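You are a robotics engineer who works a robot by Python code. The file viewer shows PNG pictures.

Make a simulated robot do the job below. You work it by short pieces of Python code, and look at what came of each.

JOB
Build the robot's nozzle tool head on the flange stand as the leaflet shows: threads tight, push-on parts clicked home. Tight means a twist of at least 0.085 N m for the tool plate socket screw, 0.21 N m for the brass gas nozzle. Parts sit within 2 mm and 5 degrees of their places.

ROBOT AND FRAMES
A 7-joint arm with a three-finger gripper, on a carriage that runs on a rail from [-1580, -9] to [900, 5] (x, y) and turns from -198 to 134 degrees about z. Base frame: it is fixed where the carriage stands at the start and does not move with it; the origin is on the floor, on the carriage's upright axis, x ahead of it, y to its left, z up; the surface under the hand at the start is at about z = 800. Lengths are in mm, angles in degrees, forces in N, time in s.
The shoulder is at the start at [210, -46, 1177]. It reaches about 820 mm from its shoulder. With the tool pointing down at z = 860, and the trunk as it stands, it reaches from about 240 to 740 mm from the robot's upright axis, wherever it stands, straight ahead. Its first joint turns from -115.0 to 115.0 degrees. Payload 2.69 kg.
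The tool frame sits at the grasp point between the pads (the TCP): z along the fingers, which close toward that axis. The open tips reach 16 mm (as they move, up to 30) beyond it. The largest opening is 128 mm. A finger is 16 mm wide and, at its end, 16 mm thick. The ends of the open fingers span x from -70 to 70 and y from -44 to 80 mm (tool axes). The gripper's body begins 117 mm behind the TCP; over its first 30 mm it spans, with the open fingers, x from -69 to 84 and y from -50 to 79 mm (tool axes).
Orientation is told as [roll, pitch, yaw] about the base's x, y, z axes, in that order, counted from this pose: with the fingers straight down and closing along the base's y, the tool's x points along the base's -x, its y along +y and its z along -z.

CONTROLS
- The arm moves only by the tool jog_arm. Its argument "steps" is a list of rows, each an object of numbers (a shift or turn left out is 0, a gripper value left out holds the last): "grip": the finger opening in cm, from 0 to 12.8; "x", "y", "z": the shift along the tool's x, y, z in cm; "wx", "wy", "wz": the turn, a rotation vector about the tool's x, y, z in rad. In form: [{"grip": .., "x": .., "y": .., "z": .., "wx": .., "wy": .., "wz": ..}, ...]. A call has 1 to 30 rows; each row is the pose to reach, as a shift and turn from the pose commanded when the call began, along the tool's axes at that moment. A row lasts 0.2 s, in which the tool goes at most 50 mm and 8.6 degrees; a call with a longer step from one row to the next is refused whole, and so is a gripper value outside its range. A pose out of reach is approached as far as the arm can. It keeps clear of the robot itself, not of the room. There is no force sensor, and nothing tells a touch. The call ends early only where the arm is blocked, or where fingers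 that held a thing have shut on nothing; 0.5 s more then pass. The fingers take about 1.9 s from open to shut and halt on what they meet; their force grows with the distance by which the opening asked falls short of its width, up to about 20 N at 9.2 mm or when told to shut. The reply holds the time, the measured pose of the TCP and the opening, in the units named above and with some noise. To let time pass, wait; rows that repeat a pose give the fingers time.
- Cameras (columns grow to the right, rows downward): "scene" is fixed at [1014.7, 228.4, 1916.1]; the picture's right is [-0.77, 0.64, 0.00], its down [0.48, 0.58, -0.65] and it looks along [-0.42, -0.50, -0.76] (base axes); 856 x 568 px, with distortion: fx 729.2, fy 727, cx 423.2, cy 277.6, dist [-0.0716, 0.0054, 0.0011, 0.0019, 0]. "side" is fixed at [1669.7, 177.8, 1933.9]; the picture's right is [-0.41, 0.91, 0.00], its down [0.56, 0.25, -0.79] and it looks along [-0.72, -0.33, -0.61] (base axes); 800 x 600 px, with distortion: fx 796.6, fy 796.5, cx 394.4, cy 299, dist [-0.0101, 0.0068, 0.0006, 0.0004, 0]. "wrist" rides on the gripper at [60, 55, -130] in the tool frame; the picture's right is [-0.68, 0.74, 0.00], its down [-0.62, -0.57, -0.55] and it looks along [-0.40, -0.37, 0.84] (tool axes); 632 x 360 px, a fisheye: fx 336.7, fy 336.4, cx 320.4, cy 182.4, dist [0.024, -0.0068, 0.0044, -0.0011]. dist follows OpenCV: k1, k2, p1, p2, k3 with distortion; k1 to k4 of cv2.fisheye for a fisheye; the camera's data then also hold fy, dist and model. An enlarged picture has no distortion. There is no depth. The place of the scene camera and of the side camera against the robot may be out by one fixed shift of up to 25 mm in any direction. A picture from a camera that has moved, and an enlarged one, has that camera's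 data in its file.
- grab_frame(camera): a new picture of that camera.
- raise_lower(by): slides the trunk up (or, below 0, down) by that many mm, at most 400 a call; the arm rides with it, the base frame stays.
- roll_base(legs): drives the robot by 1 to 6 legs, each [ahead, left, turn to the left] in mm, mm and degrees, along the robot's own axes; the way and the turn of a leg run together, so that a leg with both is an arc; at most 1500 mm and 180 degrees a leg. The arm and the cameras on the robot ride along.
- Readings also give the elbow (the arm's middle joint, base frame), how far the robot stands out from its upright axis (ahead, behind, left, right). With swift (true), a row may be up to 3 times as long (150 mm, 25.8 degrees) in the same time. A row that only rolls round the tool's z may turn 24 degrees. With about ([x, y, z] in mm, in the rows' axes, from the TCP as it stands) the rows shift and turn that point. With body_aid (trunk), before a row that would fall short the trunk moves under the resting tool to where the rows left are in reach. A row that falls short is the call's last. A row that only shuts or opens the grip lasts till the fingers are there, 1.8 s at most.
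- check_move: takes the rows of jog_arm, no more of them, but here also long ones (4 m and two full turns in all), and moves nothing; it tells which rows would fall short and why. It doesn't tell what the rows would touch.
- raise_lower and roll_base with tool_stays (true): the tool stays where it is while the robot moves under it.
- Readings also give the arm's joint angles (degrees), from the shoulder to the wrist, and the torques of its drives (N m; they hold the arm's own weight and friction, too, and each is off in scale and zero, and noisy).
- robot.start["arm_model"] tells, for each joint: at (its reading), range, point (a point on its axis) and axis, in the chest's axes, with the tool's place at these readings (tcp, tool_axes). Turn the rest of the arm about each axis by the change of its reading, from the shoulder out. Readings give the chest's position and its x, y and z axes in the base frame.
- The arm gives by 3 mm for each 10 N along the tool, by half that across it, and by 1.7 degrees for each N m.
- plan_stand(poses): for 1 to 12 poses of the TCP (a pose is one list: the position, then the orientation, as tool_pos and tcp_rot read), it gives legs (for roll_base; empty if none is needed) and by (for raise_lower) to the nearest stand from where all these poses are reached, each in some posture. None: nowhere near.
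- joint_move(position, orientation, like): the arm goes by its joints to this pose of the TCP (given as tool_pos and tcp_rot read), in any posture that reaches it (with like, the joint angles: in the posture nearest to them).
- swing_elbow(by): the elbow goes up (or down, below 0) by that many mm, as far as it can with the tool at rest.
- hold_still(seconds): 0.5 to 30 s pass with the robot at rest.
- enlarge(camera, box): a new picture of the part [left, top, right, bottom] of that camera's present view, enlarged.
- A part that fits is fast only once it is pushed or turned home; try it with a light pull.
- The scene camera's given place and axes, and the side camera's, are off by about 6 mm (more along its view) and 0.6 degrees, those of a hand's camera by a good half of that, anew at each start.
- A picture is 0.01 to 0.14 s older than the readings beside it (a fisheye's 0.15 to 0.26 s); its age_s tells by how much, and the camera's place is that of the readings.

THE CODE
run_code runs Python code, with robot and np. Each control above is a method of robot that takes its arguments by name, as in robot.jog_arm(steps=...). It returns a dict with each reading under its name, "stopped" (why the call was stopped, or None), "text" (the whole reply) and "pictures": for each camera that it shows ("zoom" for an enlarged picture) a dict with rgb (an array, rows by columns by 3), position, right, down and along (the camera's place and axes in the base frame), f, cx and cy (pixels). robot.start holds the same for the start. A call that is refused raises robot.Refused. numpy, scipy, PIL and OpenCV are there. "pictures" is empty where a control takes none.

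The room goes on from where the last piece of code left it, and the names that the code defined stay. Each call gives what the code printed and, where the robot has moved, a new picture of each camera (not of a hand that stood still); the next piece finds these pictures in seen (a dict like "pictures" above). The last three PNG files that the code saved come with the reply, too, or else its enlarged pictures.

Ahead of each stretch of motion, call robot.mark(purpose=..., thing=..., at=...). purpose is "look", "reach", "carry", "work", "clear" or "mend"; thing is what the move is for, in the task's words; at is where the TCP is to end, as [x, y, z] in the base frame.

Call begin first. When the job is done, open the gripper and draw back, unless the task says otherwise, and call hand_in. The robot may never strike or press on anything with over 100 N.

Request:
begin()

```text
The code runs in /workdir/runs/start0.
time: 0.0
tool_pos: [166.2, -330.8, 1087.5]
tcp_rot: [-0.1, 0.0, 0.0]
opening: 128.0
joint angles: [16.9, 81.8, 8.8, 117.1, -17.1, 63.3, -115.9]
joint torques: [-0.03, 0.1, -5.93, -4.47, -0.03, 0.08, -0.02]
elbow: [197.5, -123.4, 1475.6]
trunk travel left (down, up): [-814.0, 176.0]
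robot x, y, heading: [-0.9, 0.2, 0.1]
stands out: [1110.0, 1791.0, 233.0, 385.0]
chest position: [0.8, -0.0, 1197.6]
chest axes: [[1.0, 0.0, 0.0], [0.0, 1.0, 0.0], [0.0, 0.0, 1.0]]
at 0 s; pictures: scene, wrist, side
```

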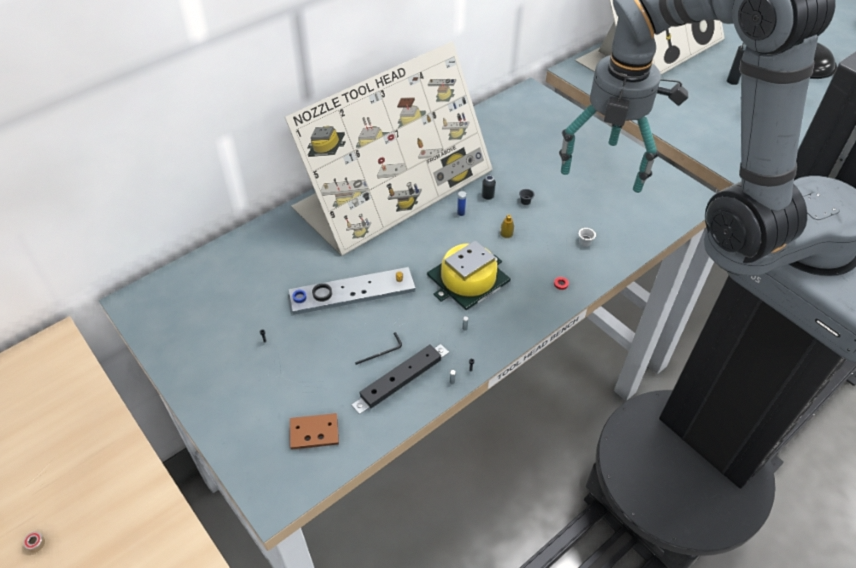

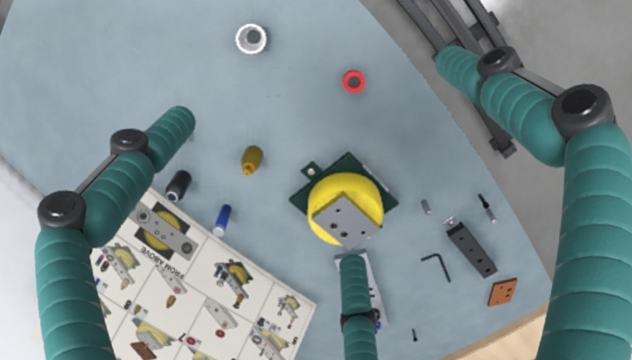

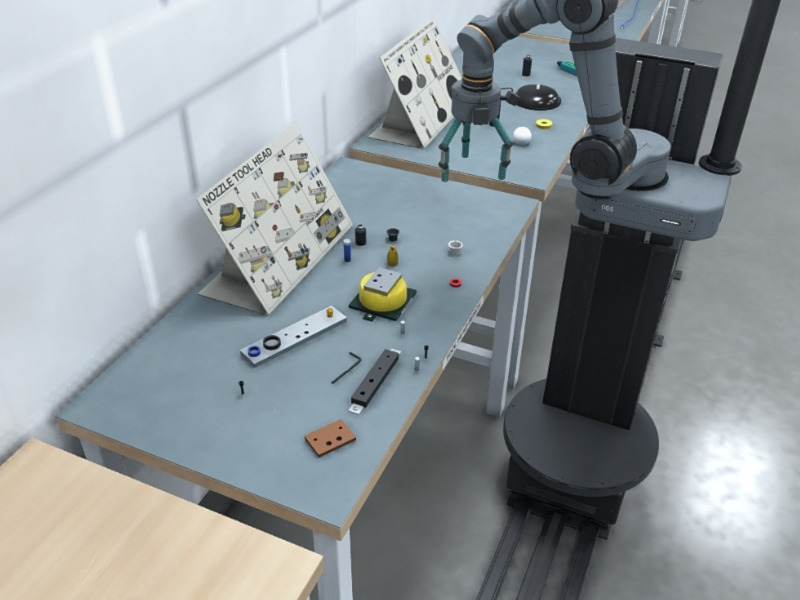

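```python
print(robot.start.keys())
print(robot.start['arm_model'])
print(robot.start['text'])
from PIL import Image
r=robot.enlarge(camera='scene',box=[280,35,500,260])
print(r['text'])
z=r['pictures']['zoom']; print({k:(v if k!='rgb' else v.shape) for k,v in z.items()})
```

```text
dict_keys(['stopped', 'text', 'time', 'tool_pos', 'tcp_rot', 'opening', 'joint angles', 'joint torques', 'elbow', 'trunk travel left (down, up)', 'robot x, y, heading', 'stands out', 'chest position', 'chest axes', 'pictures', 'arm_model'])
{'at': [16.91, 81.79, 8.76, 117.11, -17.14, 63.29, -115.87], 'range': [[-112.0, 112.0], [-135.0, 135.0], [-18.0, 155.0], [2.0, 147.0], [-164.0, 164.0], [-164.0, 164.0], [-172.0, 172.0]], 'point': [[60.0, 0.0, -100.0], [210.2, -45.7, -20.0], [210.2, -45.7, 0.0], [198.4, -123.2, 278.5], [186.1, -203.3, 263.3], [166.7, -330.2, 170.4], [166.7, -330.3, 100.4]], 'axis': [[0.0, 0.0, -1.0], [0.0, 0.0, -1.0], [0.9885, -0.1512, 0.0], [0.9885, -0.1512, 0.0], [-0.1225, -0.801, -0.5859], [0.7793, -0.378, -0.4998], [-0.0003, -0.0016, -1.0]], 'slides': [False, False, False, False, False, False, False], 'tcp': [166.6, -330.7, -109.6], 'tool_axes': [[-1.0, -0.0008, 0.0003], [-0.0008, 1.0, -0.0016], [-0.0003, -0.0016, -1.0]]}
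time: 0.0
tool_pos: [166.2, -330.8, 1087.5]
tcp_rot: [-0.1, 0.0, 0.0]
opening: 128.0
joint angles: [16.9, 81.8, 8.8, 117.1, -17.1, 63.3, -115.9]
joint torques: [-0.03, 0.1, -5.93, -4.47, -0.03, 0.08, -0.02]
elbow: [197.5, -123.4, 1475.6]
trunk travel left (down, up): [-814.0, 176.0]
robot x, y, heading: [-0.9, 0.2, 0.1]
stands out: [1110.0, 1791.0, 233.0, 385.0]
chest position: [0.8, -0.0, 1197.6]
chest axes: [[1.0, 0.0, 0.0], [0.0, 1.0, 0.0], [0.0, 0.0, 1.0]]
2.48 times; it has an f, cx and cy of its own
{'position': array([1014.7,  228.4, 1916.1]), 'right': array([-0.7698,  0.6383,  0.    ]), 'down': array([ 0.4826,  0.5821, -0.6544]), 'along': array([-0.4177, -0.5038, -0.7561]), 'f': 1811.7, 'cx': 512.2, 'cy': 612.4, 'age_s': 0.079, 'rgb': (569, 856, 3)}
at 0 s; pictures: 002_zoom.png
```

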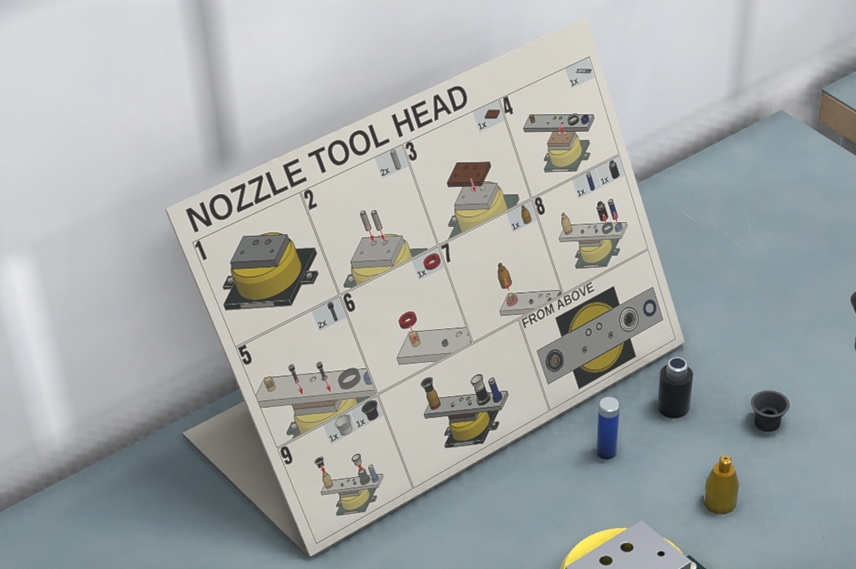

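```python
import cv2
def zoom(cam,box):
    return robot.enlarge(camera=cam,box=[float(b) for b in box])['pictures']['zoom']
def save(img,name,s=1):
    if isinstance(img,dict): img=img['rgb']
    im=Image.fromarray(np.asarray(img).astype(np.uint8))
    if s!=1: im=im.resize((int(im.width*s),int(im.height*s)),Image.LANCZOS)
    im.save(name)
for i,b in enumerate([[290,90,400,165],[370,55,480,130],[305,150,415,225]]):
    save(zoom('scene',b),f'l{i}.png',1.5)
```

```text
at 0 s; pictures: l0.png, l1.png, l2.png
```

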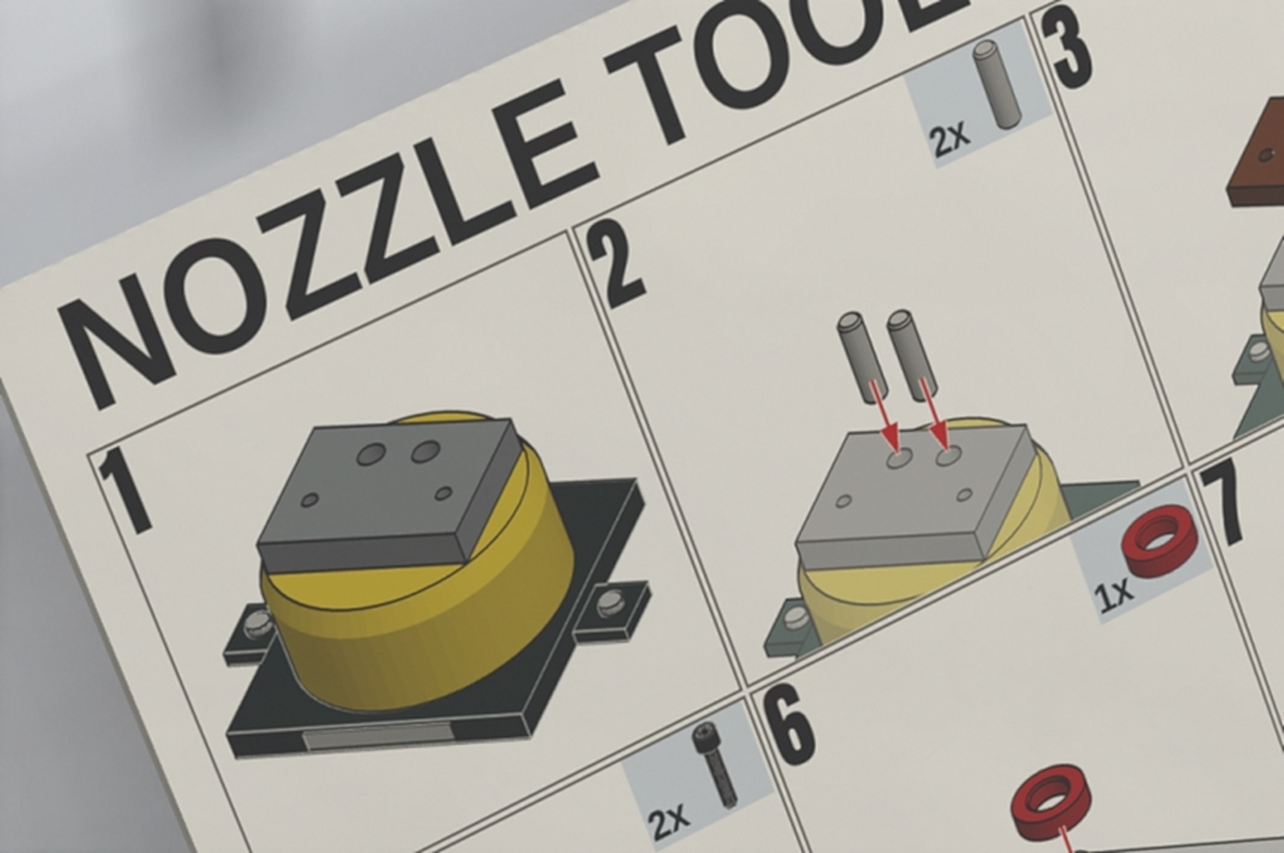

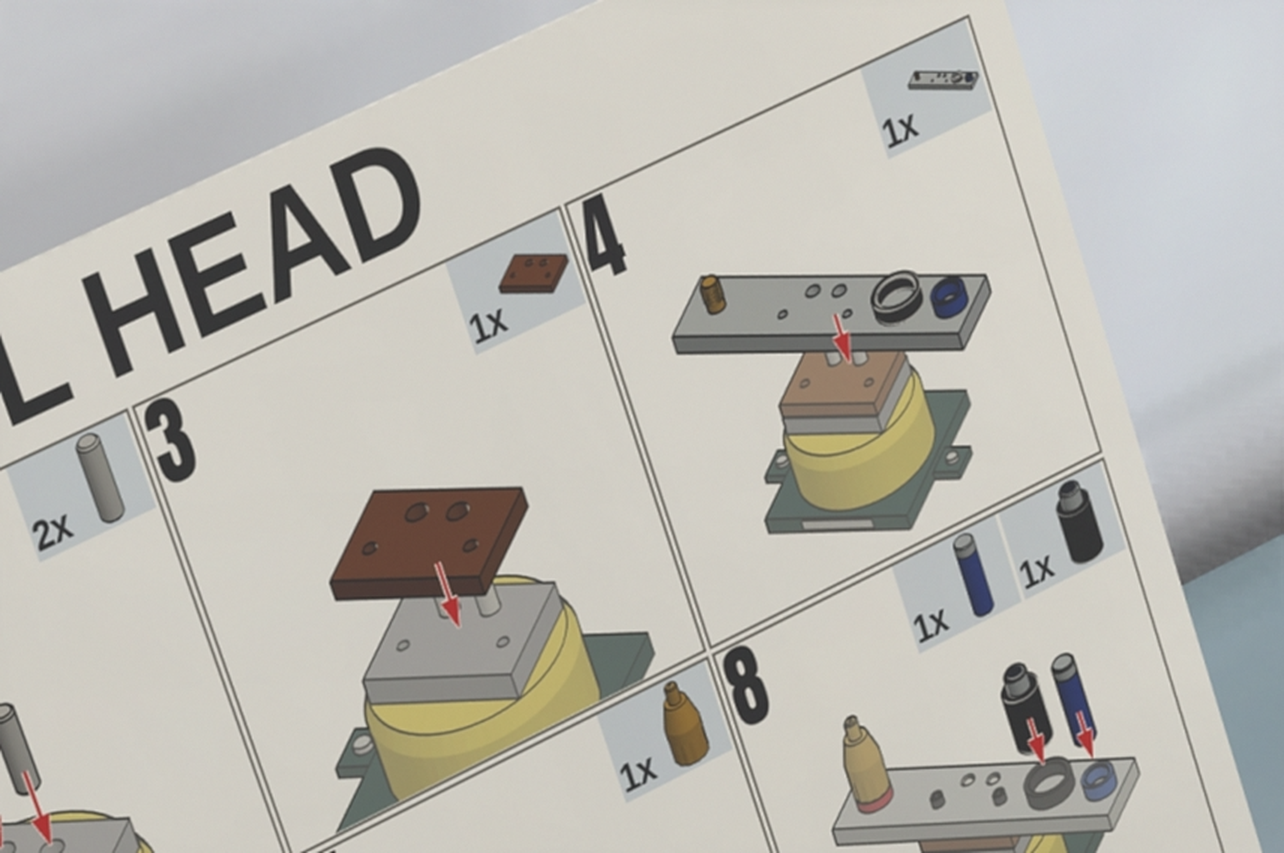

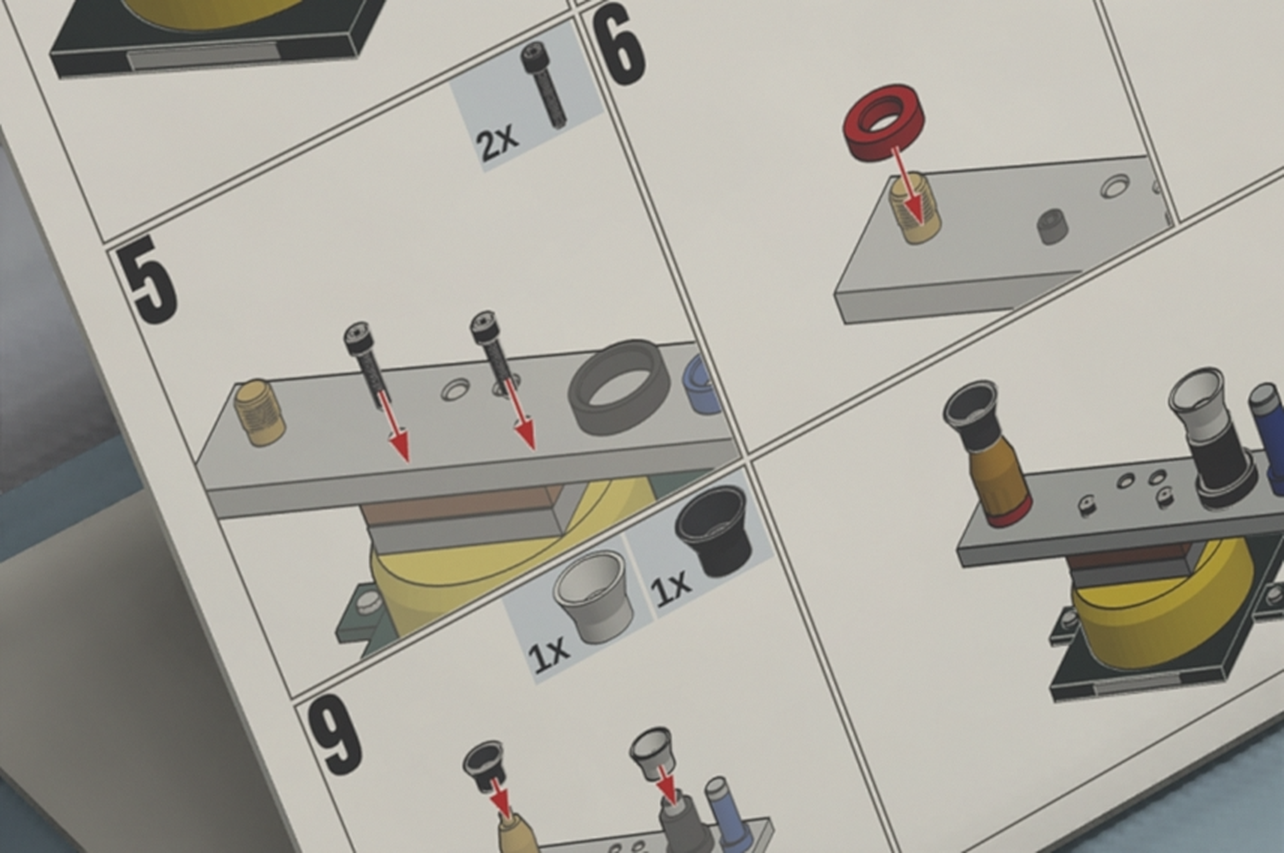

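```python
for i,b in enumerate([[400,100,490,160],[415,135,500,195],[325,175,435,250]]):
    save(zoom('scene',b),f'm{i}.png',1.5)
```

```text
at 0 s; pictures: m0.png, m1.png, m2.png
```

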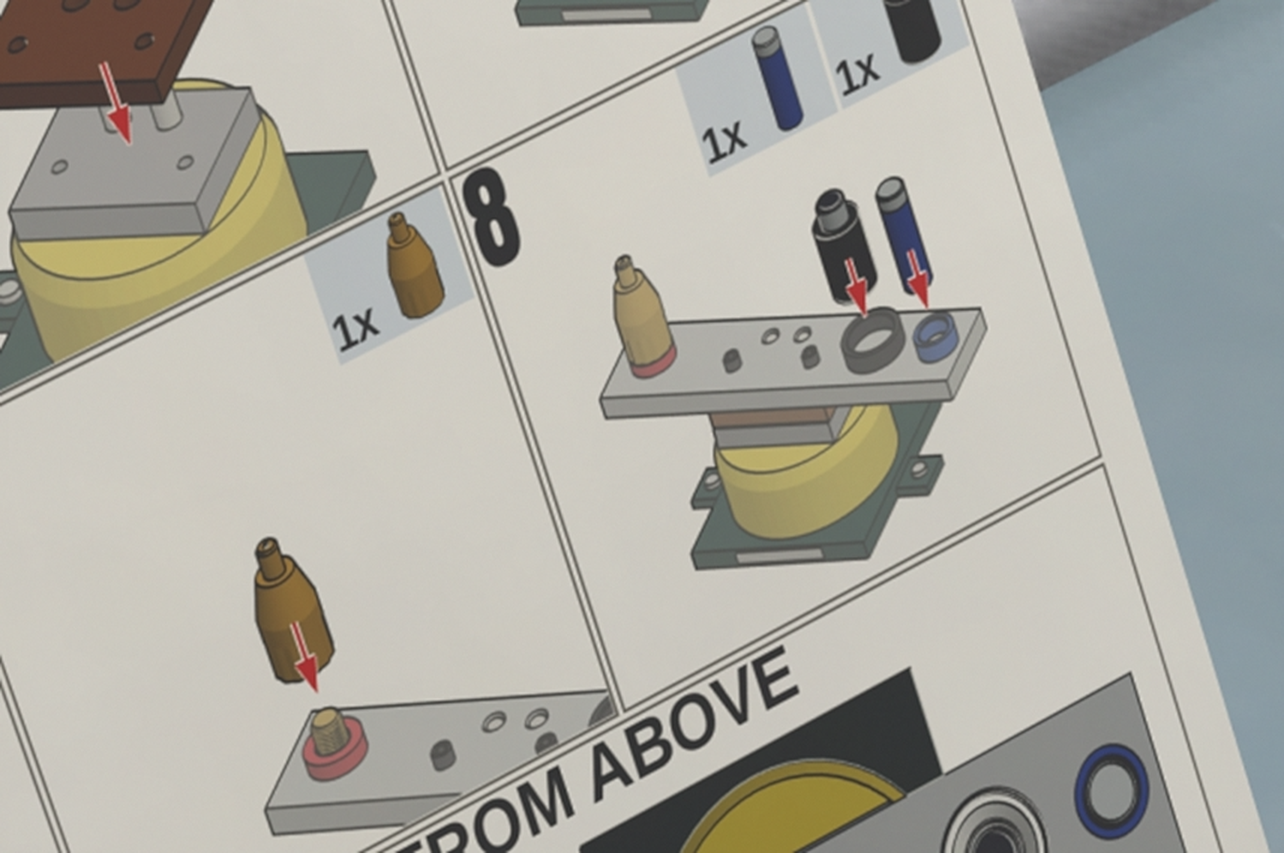

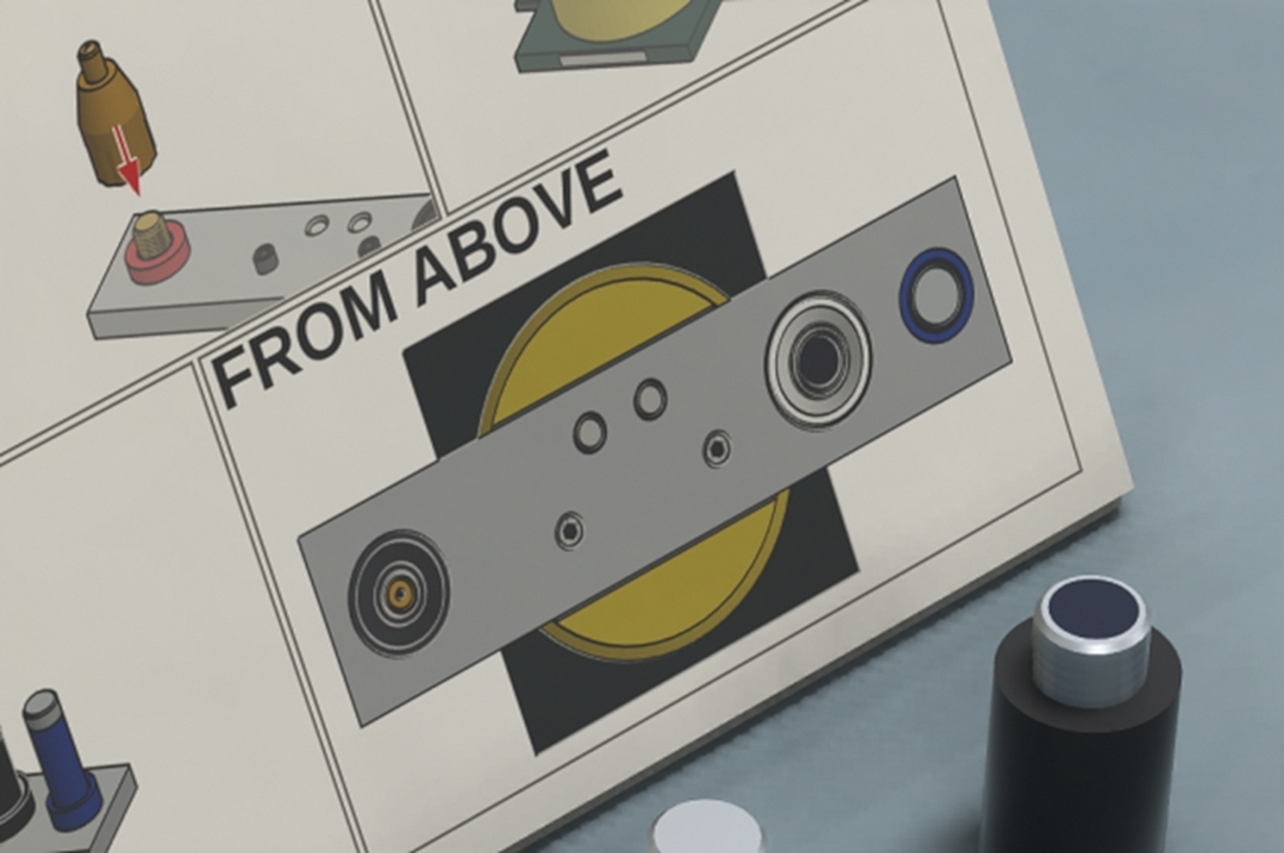

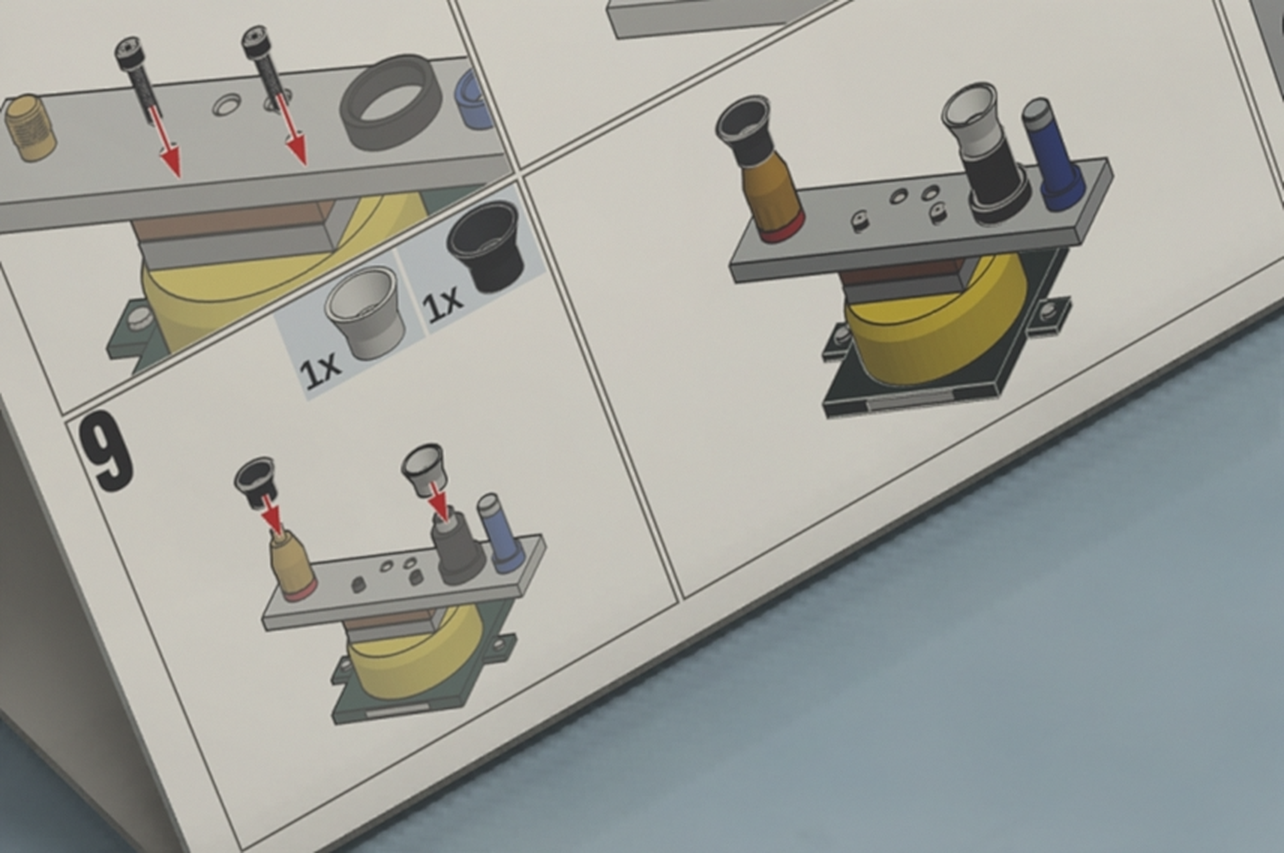

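```python
for i,b in enumerate([[410,220,540,320],[280,250,420,340],[340,310,490,420]]):
    save(zoom('scene',b),f'm{i}.png',1.5)
```

```text
at 0 s; pictures: m0.png, m1.png, m2.png
```

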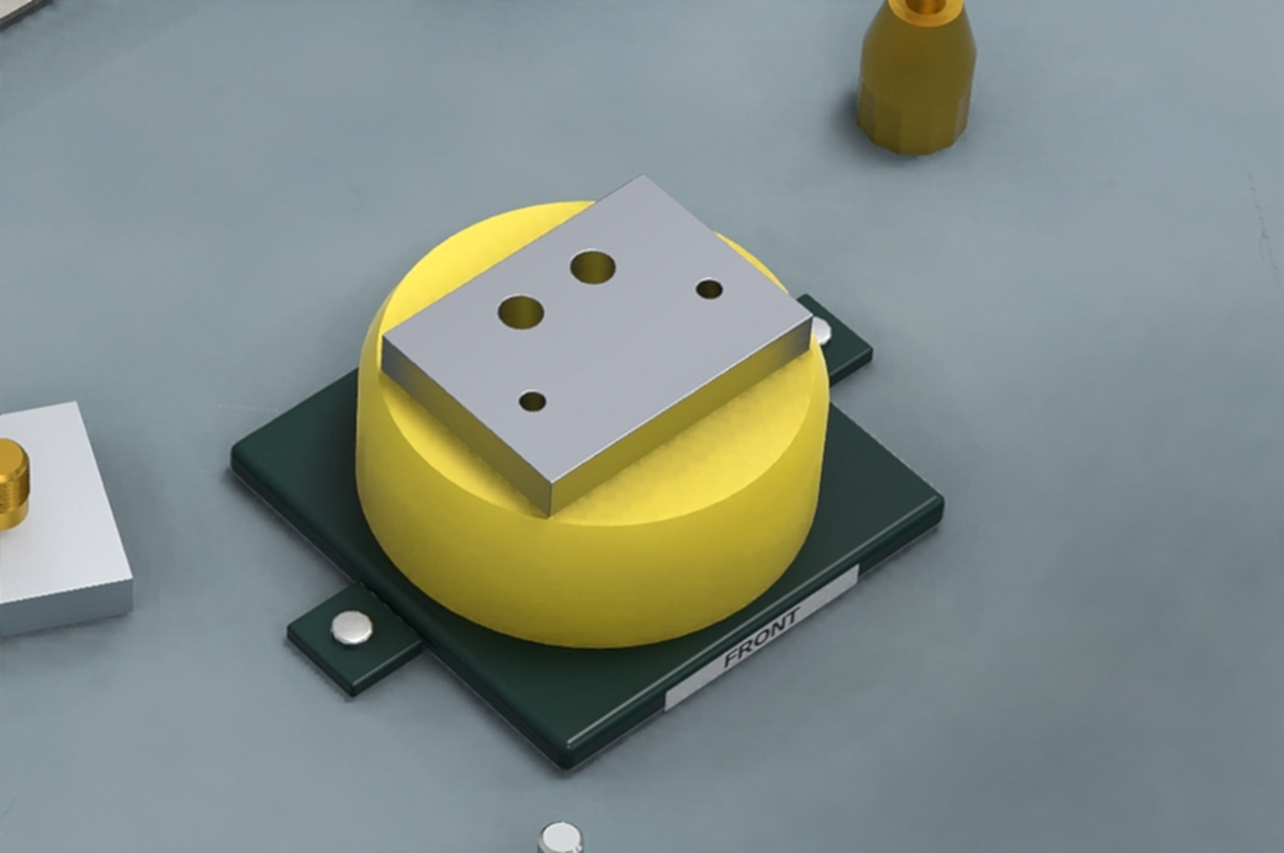

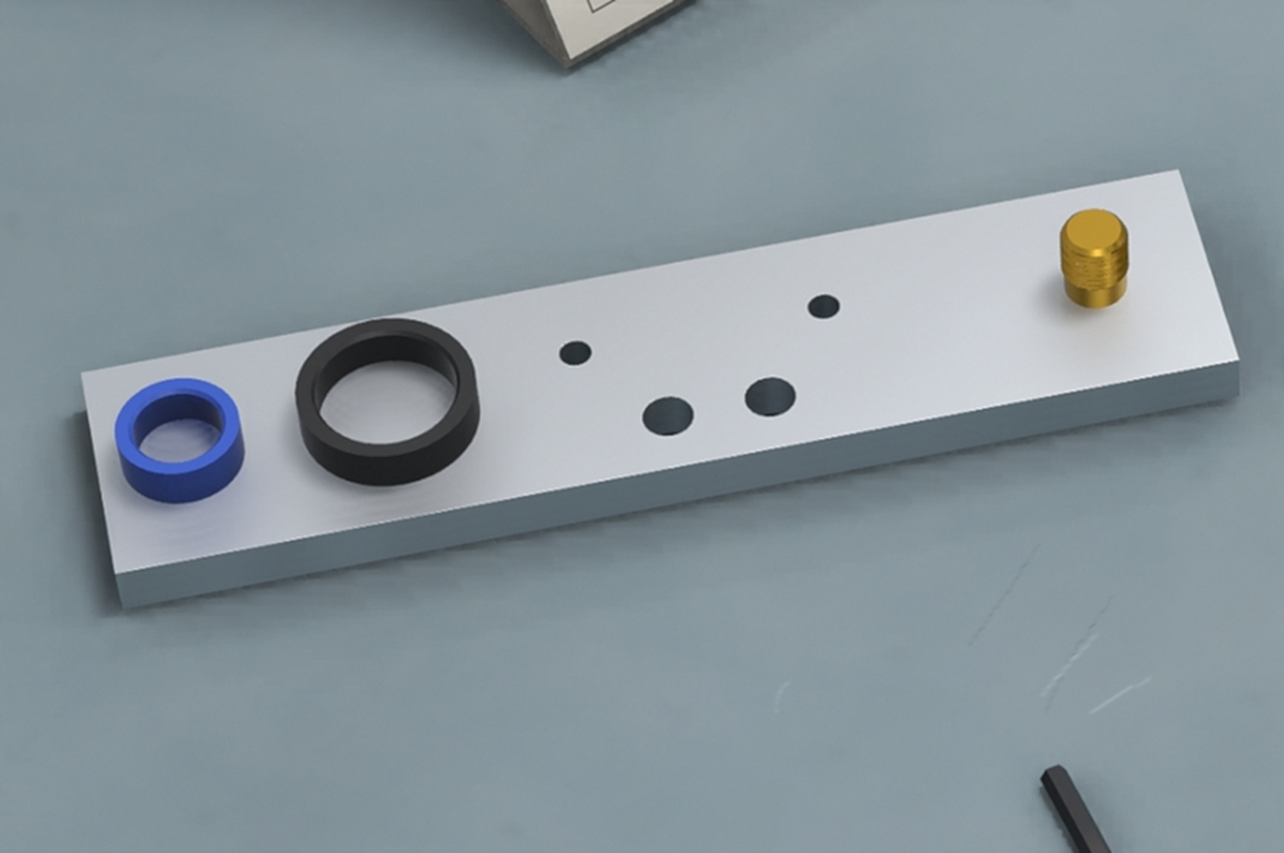

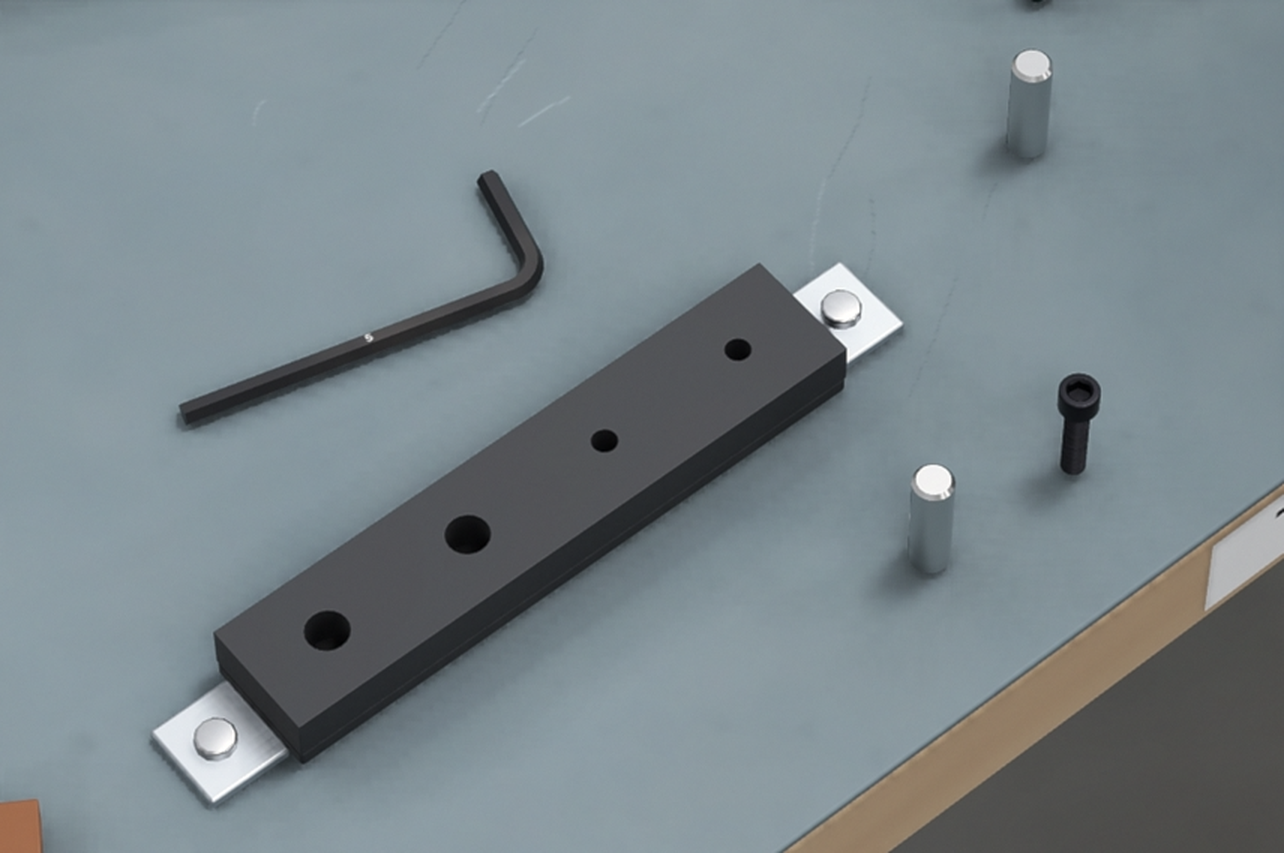

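```python
for i,b in enumerate([[445,165,565,245],[530,215,630,295],[240,320,370,460]]):
    save(zoom('scene',b),f'm{i}.png',1.5)
```

```text
at 0 s; pictures: m0.png, m1.png, m2.png
```

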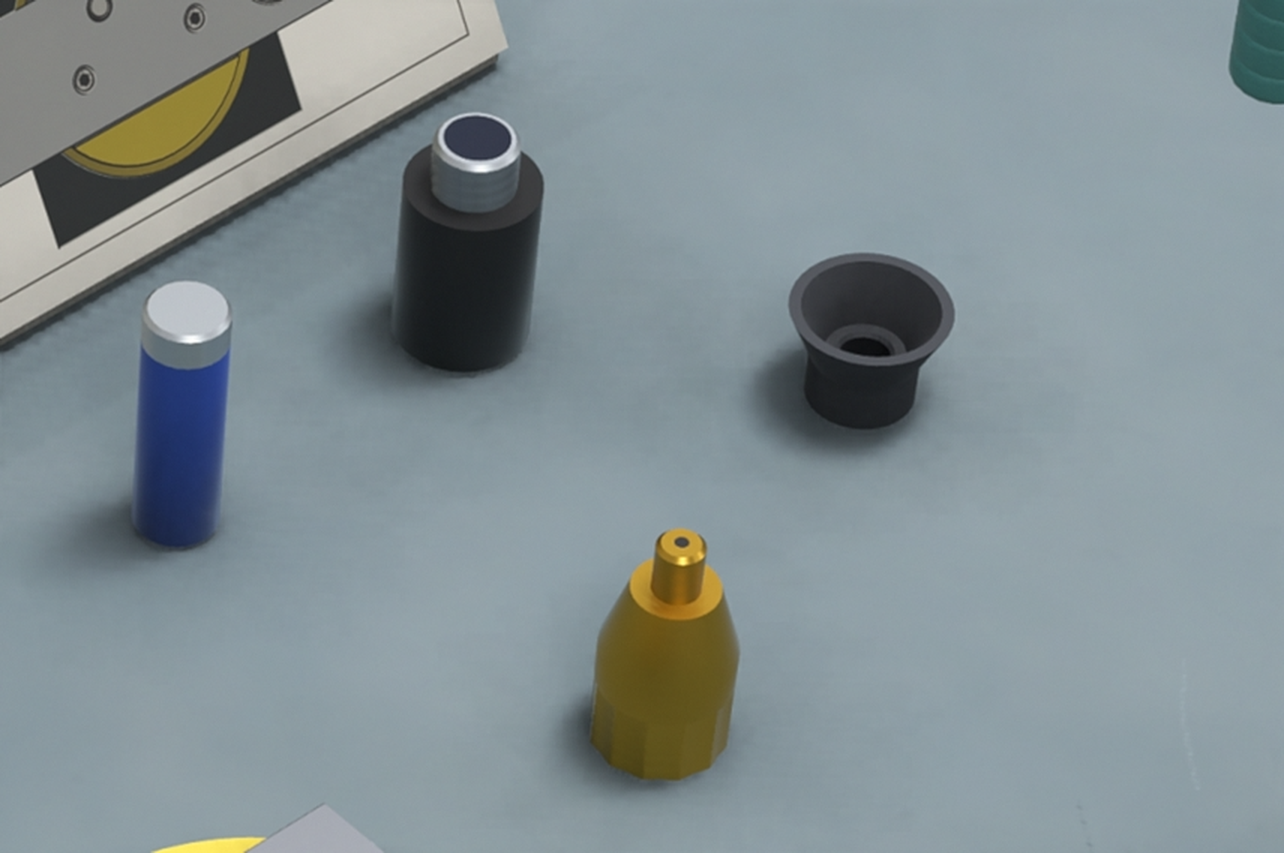

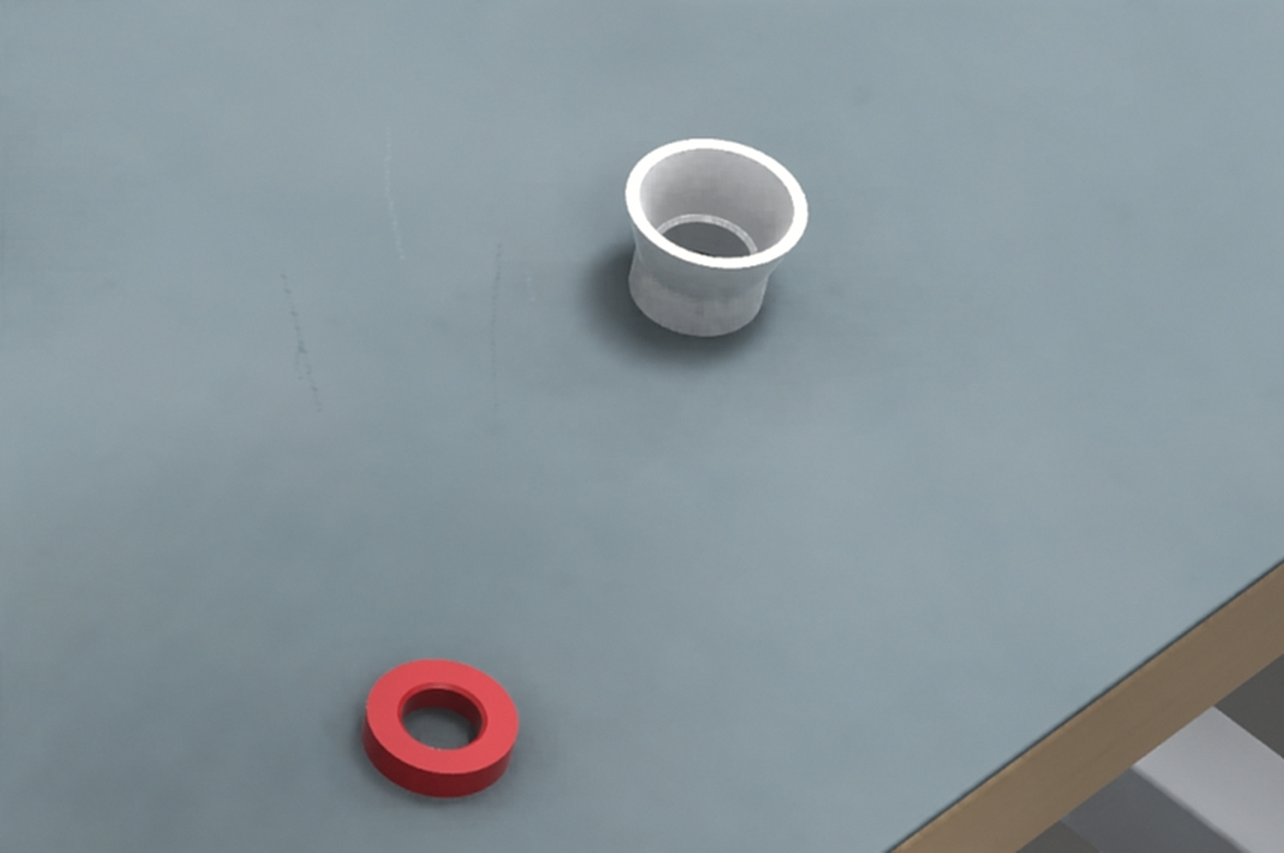

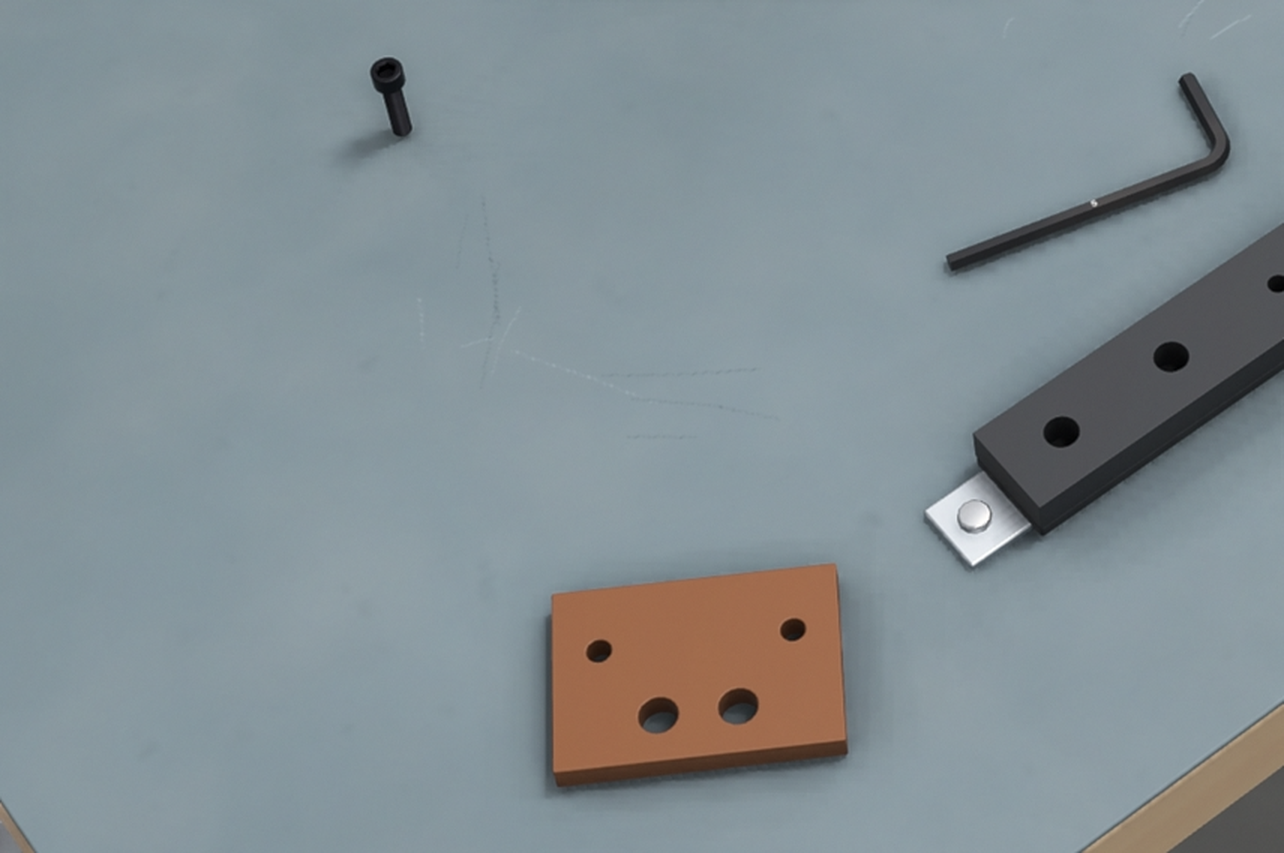

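```python
for i,b in enumerate([[335,215,470,325],[320,310,450,420],[225,295,355,405]]):
    save(zoom('side',b),f'm{i}.png',1.5)
```

```text
at 0 s; pictures: m0.png, m1.png, m2.png
```

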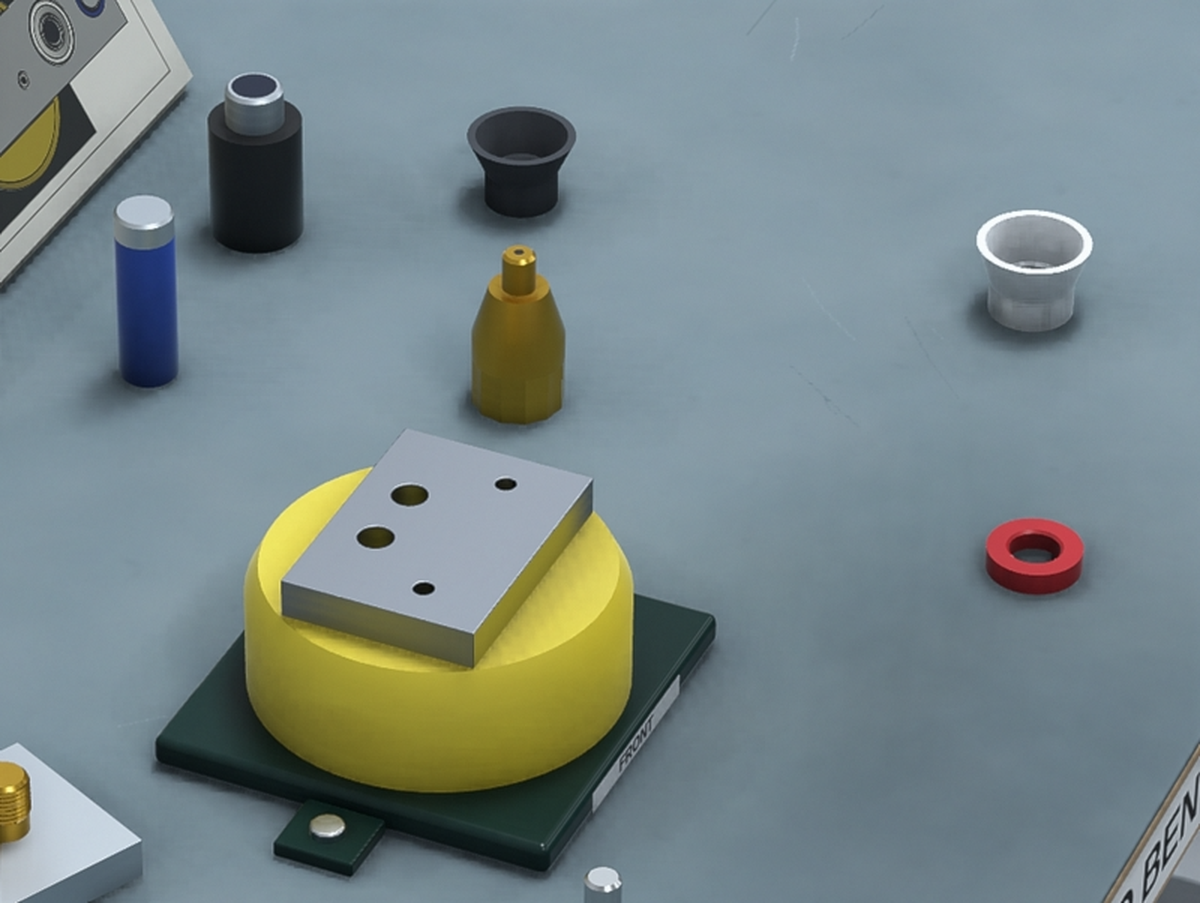

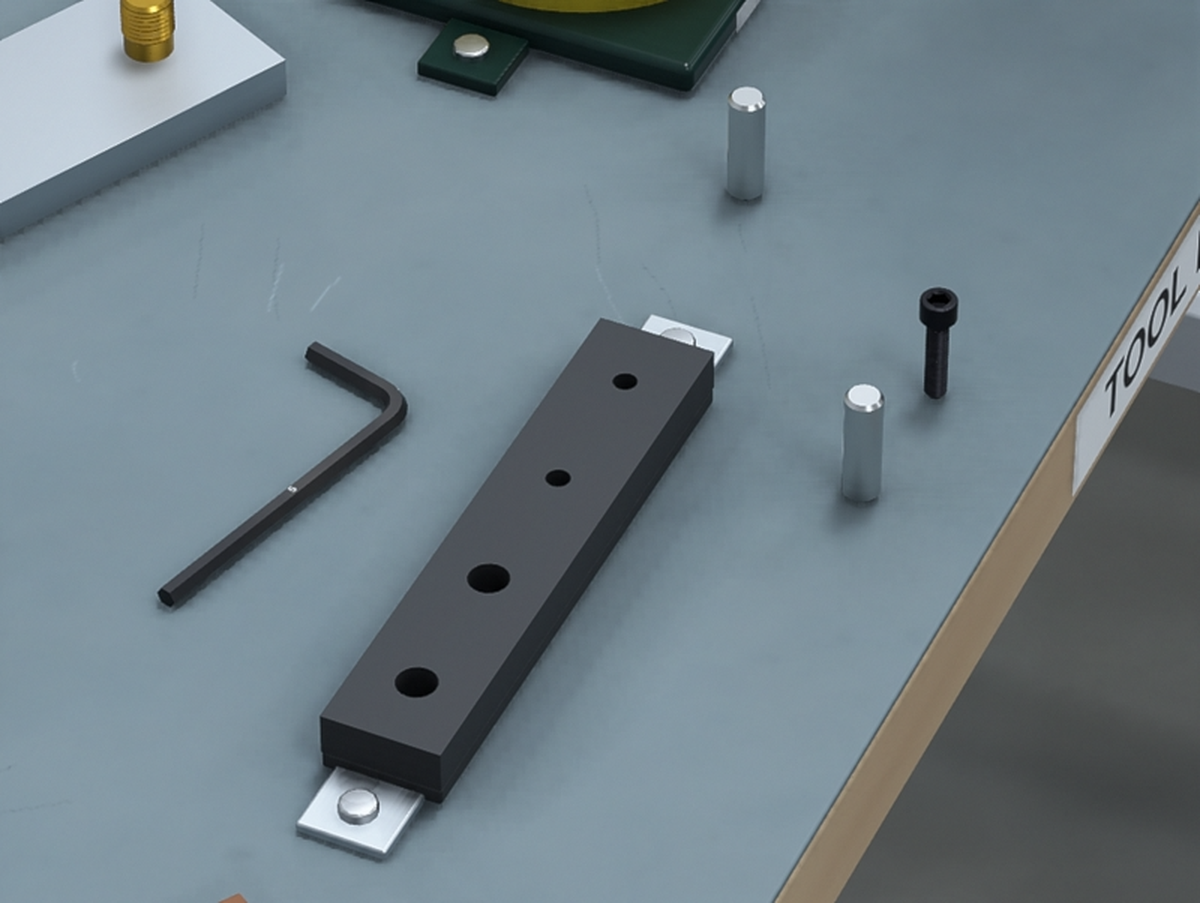

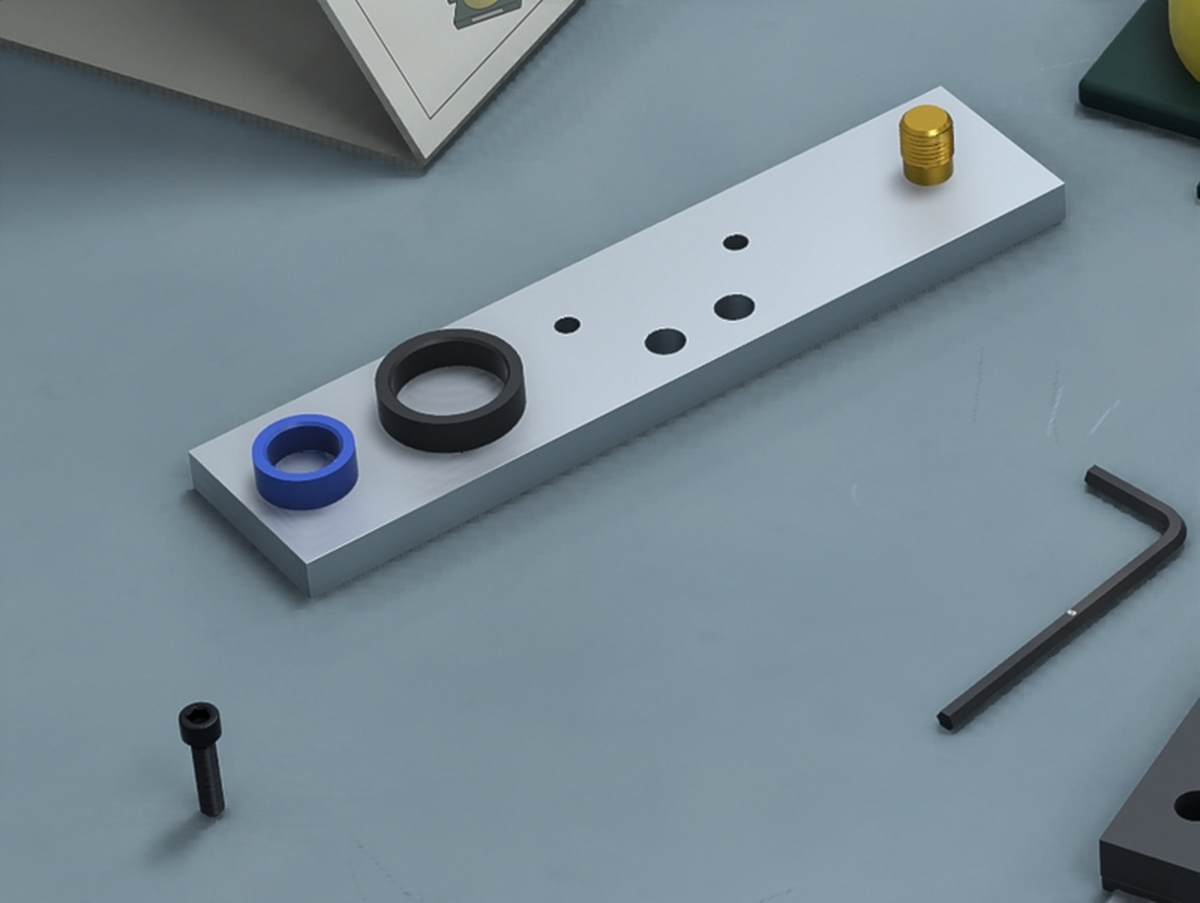

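```python
save(zoom('scene',[540,50,720,200]),'m0.png',1.5)
save(zoom('side',[415,70,555,190]),'m1.png',1.5)
z=zoom('wrist',[280,150,410,260]); save(z,'m2.png',2)
print({k:(v if k!='rgb' else v.shape) for k,v in z.items()})
for c in ['scene','side','wrist']:
    print({k:(v if k!='rgb' else v.shape) for k,v in robot.start['pictures'][c].items()})
for i in range(5):
    r=robot.grab_frame(camera='wrist'); print(r.keys(), r['pictures']['wrist']['position'], r['pictures']['wrist']['along'])
import time
```

```text
{'position': array([ 106.8, -277. , 1216.3]), 'right': array([ 0.677 ,  0.7359, -0.0025]), 'down': array([ 0.6156, -0.5644,  0.5499]), 'along': array([ 0.4033, -0.3738, -0.8352]), 'f': 1582.3, 'cx': 193.5, 'cy': 204.1, 'age_s': 0.21, 'rgb': (632, 632, 3)}
{'position': array([1014.7,  228.4, 1916.1]), 'right': array([-0.7698,  0.6383,  0.    ]), 'down': array([ 0.4826,  0.5821, -0.6544]), 'along': array([-0.4177, -0.5038, -0.7561]), 'f': 729.2, 'cx': 423.2, 'cy': 277.6, 'fy': 727.0, 'dist': array([-0.0716,  0.0054,  0.0011,  0.0019,  0.    ]), 'model': 'radial', 'age_s': 0.079, 'rgb': (568, 856, 3)}
{'position': array([1669.7,  177.8, 1933.9]), 'right': array([-0.4131,  0.9107,  0.    ]), 'down': array([ 0.5557,  0.2521, -0.7923]), 'along': array([-0.7215, -0.3273, -0.6102]), 'f': 796.6, 'cx': 394.4, 'cy': 299.0, 'fy': 796.5, 'dist': array([-0.0101,  0.0068,  0.0006,  0.0004,  0.    ]), 'model': 'radial', 'age_s': 0.098, 'rgb': (600, 800, 3)}
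{'position': array([ 106.8, -277. , 1216.3]), 'right': array([ 0.677 ,  0.7359, -0.0025]), 'down': array([ 0.6156, -0.5644,  0.5499]), 'along': array([ 0.4033, -0.3738, -0.8352]), 'f': 336.7, 'cx': 320.4, 'cy': 182.4, 'fy': 336.4, 'dist': array([ 0.024 , -0.0068,  0.0044, -0.0011]), 'model': 'fisheye', 'age_s': 0.21, 'rgb': (360, 632, 3)}
dict_keys(['stopped', 'text', 'taken', 'pictures']) [ 106.8 -277.  1216.3] [ 0.4033 -0.3738 -0.8352]
dict_keys(['stopped', 'text', 'taken', 'pictures']) [ 106.8 -277.  1216.3] [ 0.4033 -0.3738 -0.8352]
dict_keys(['stopped', 'text', 'taken', 'pictures']) [ 106.8 -277.  1216.3] [ 0.4033 -0.3738 -0.8352]
dict_keys(['stopped', 'text', 'taken', 'pictures']) [ 106.8 -277.  1216.3] [ 0.4033 -0.3738 -0.8352]
dict_keys(['stopped', 'text', 'taken', 'pictures']) [ 106.8 -277.  1216.3] [ 0.4033 -0.3738 -0.8352]
at 0 s; pictures: m0.png, m1.png, m2.png
```

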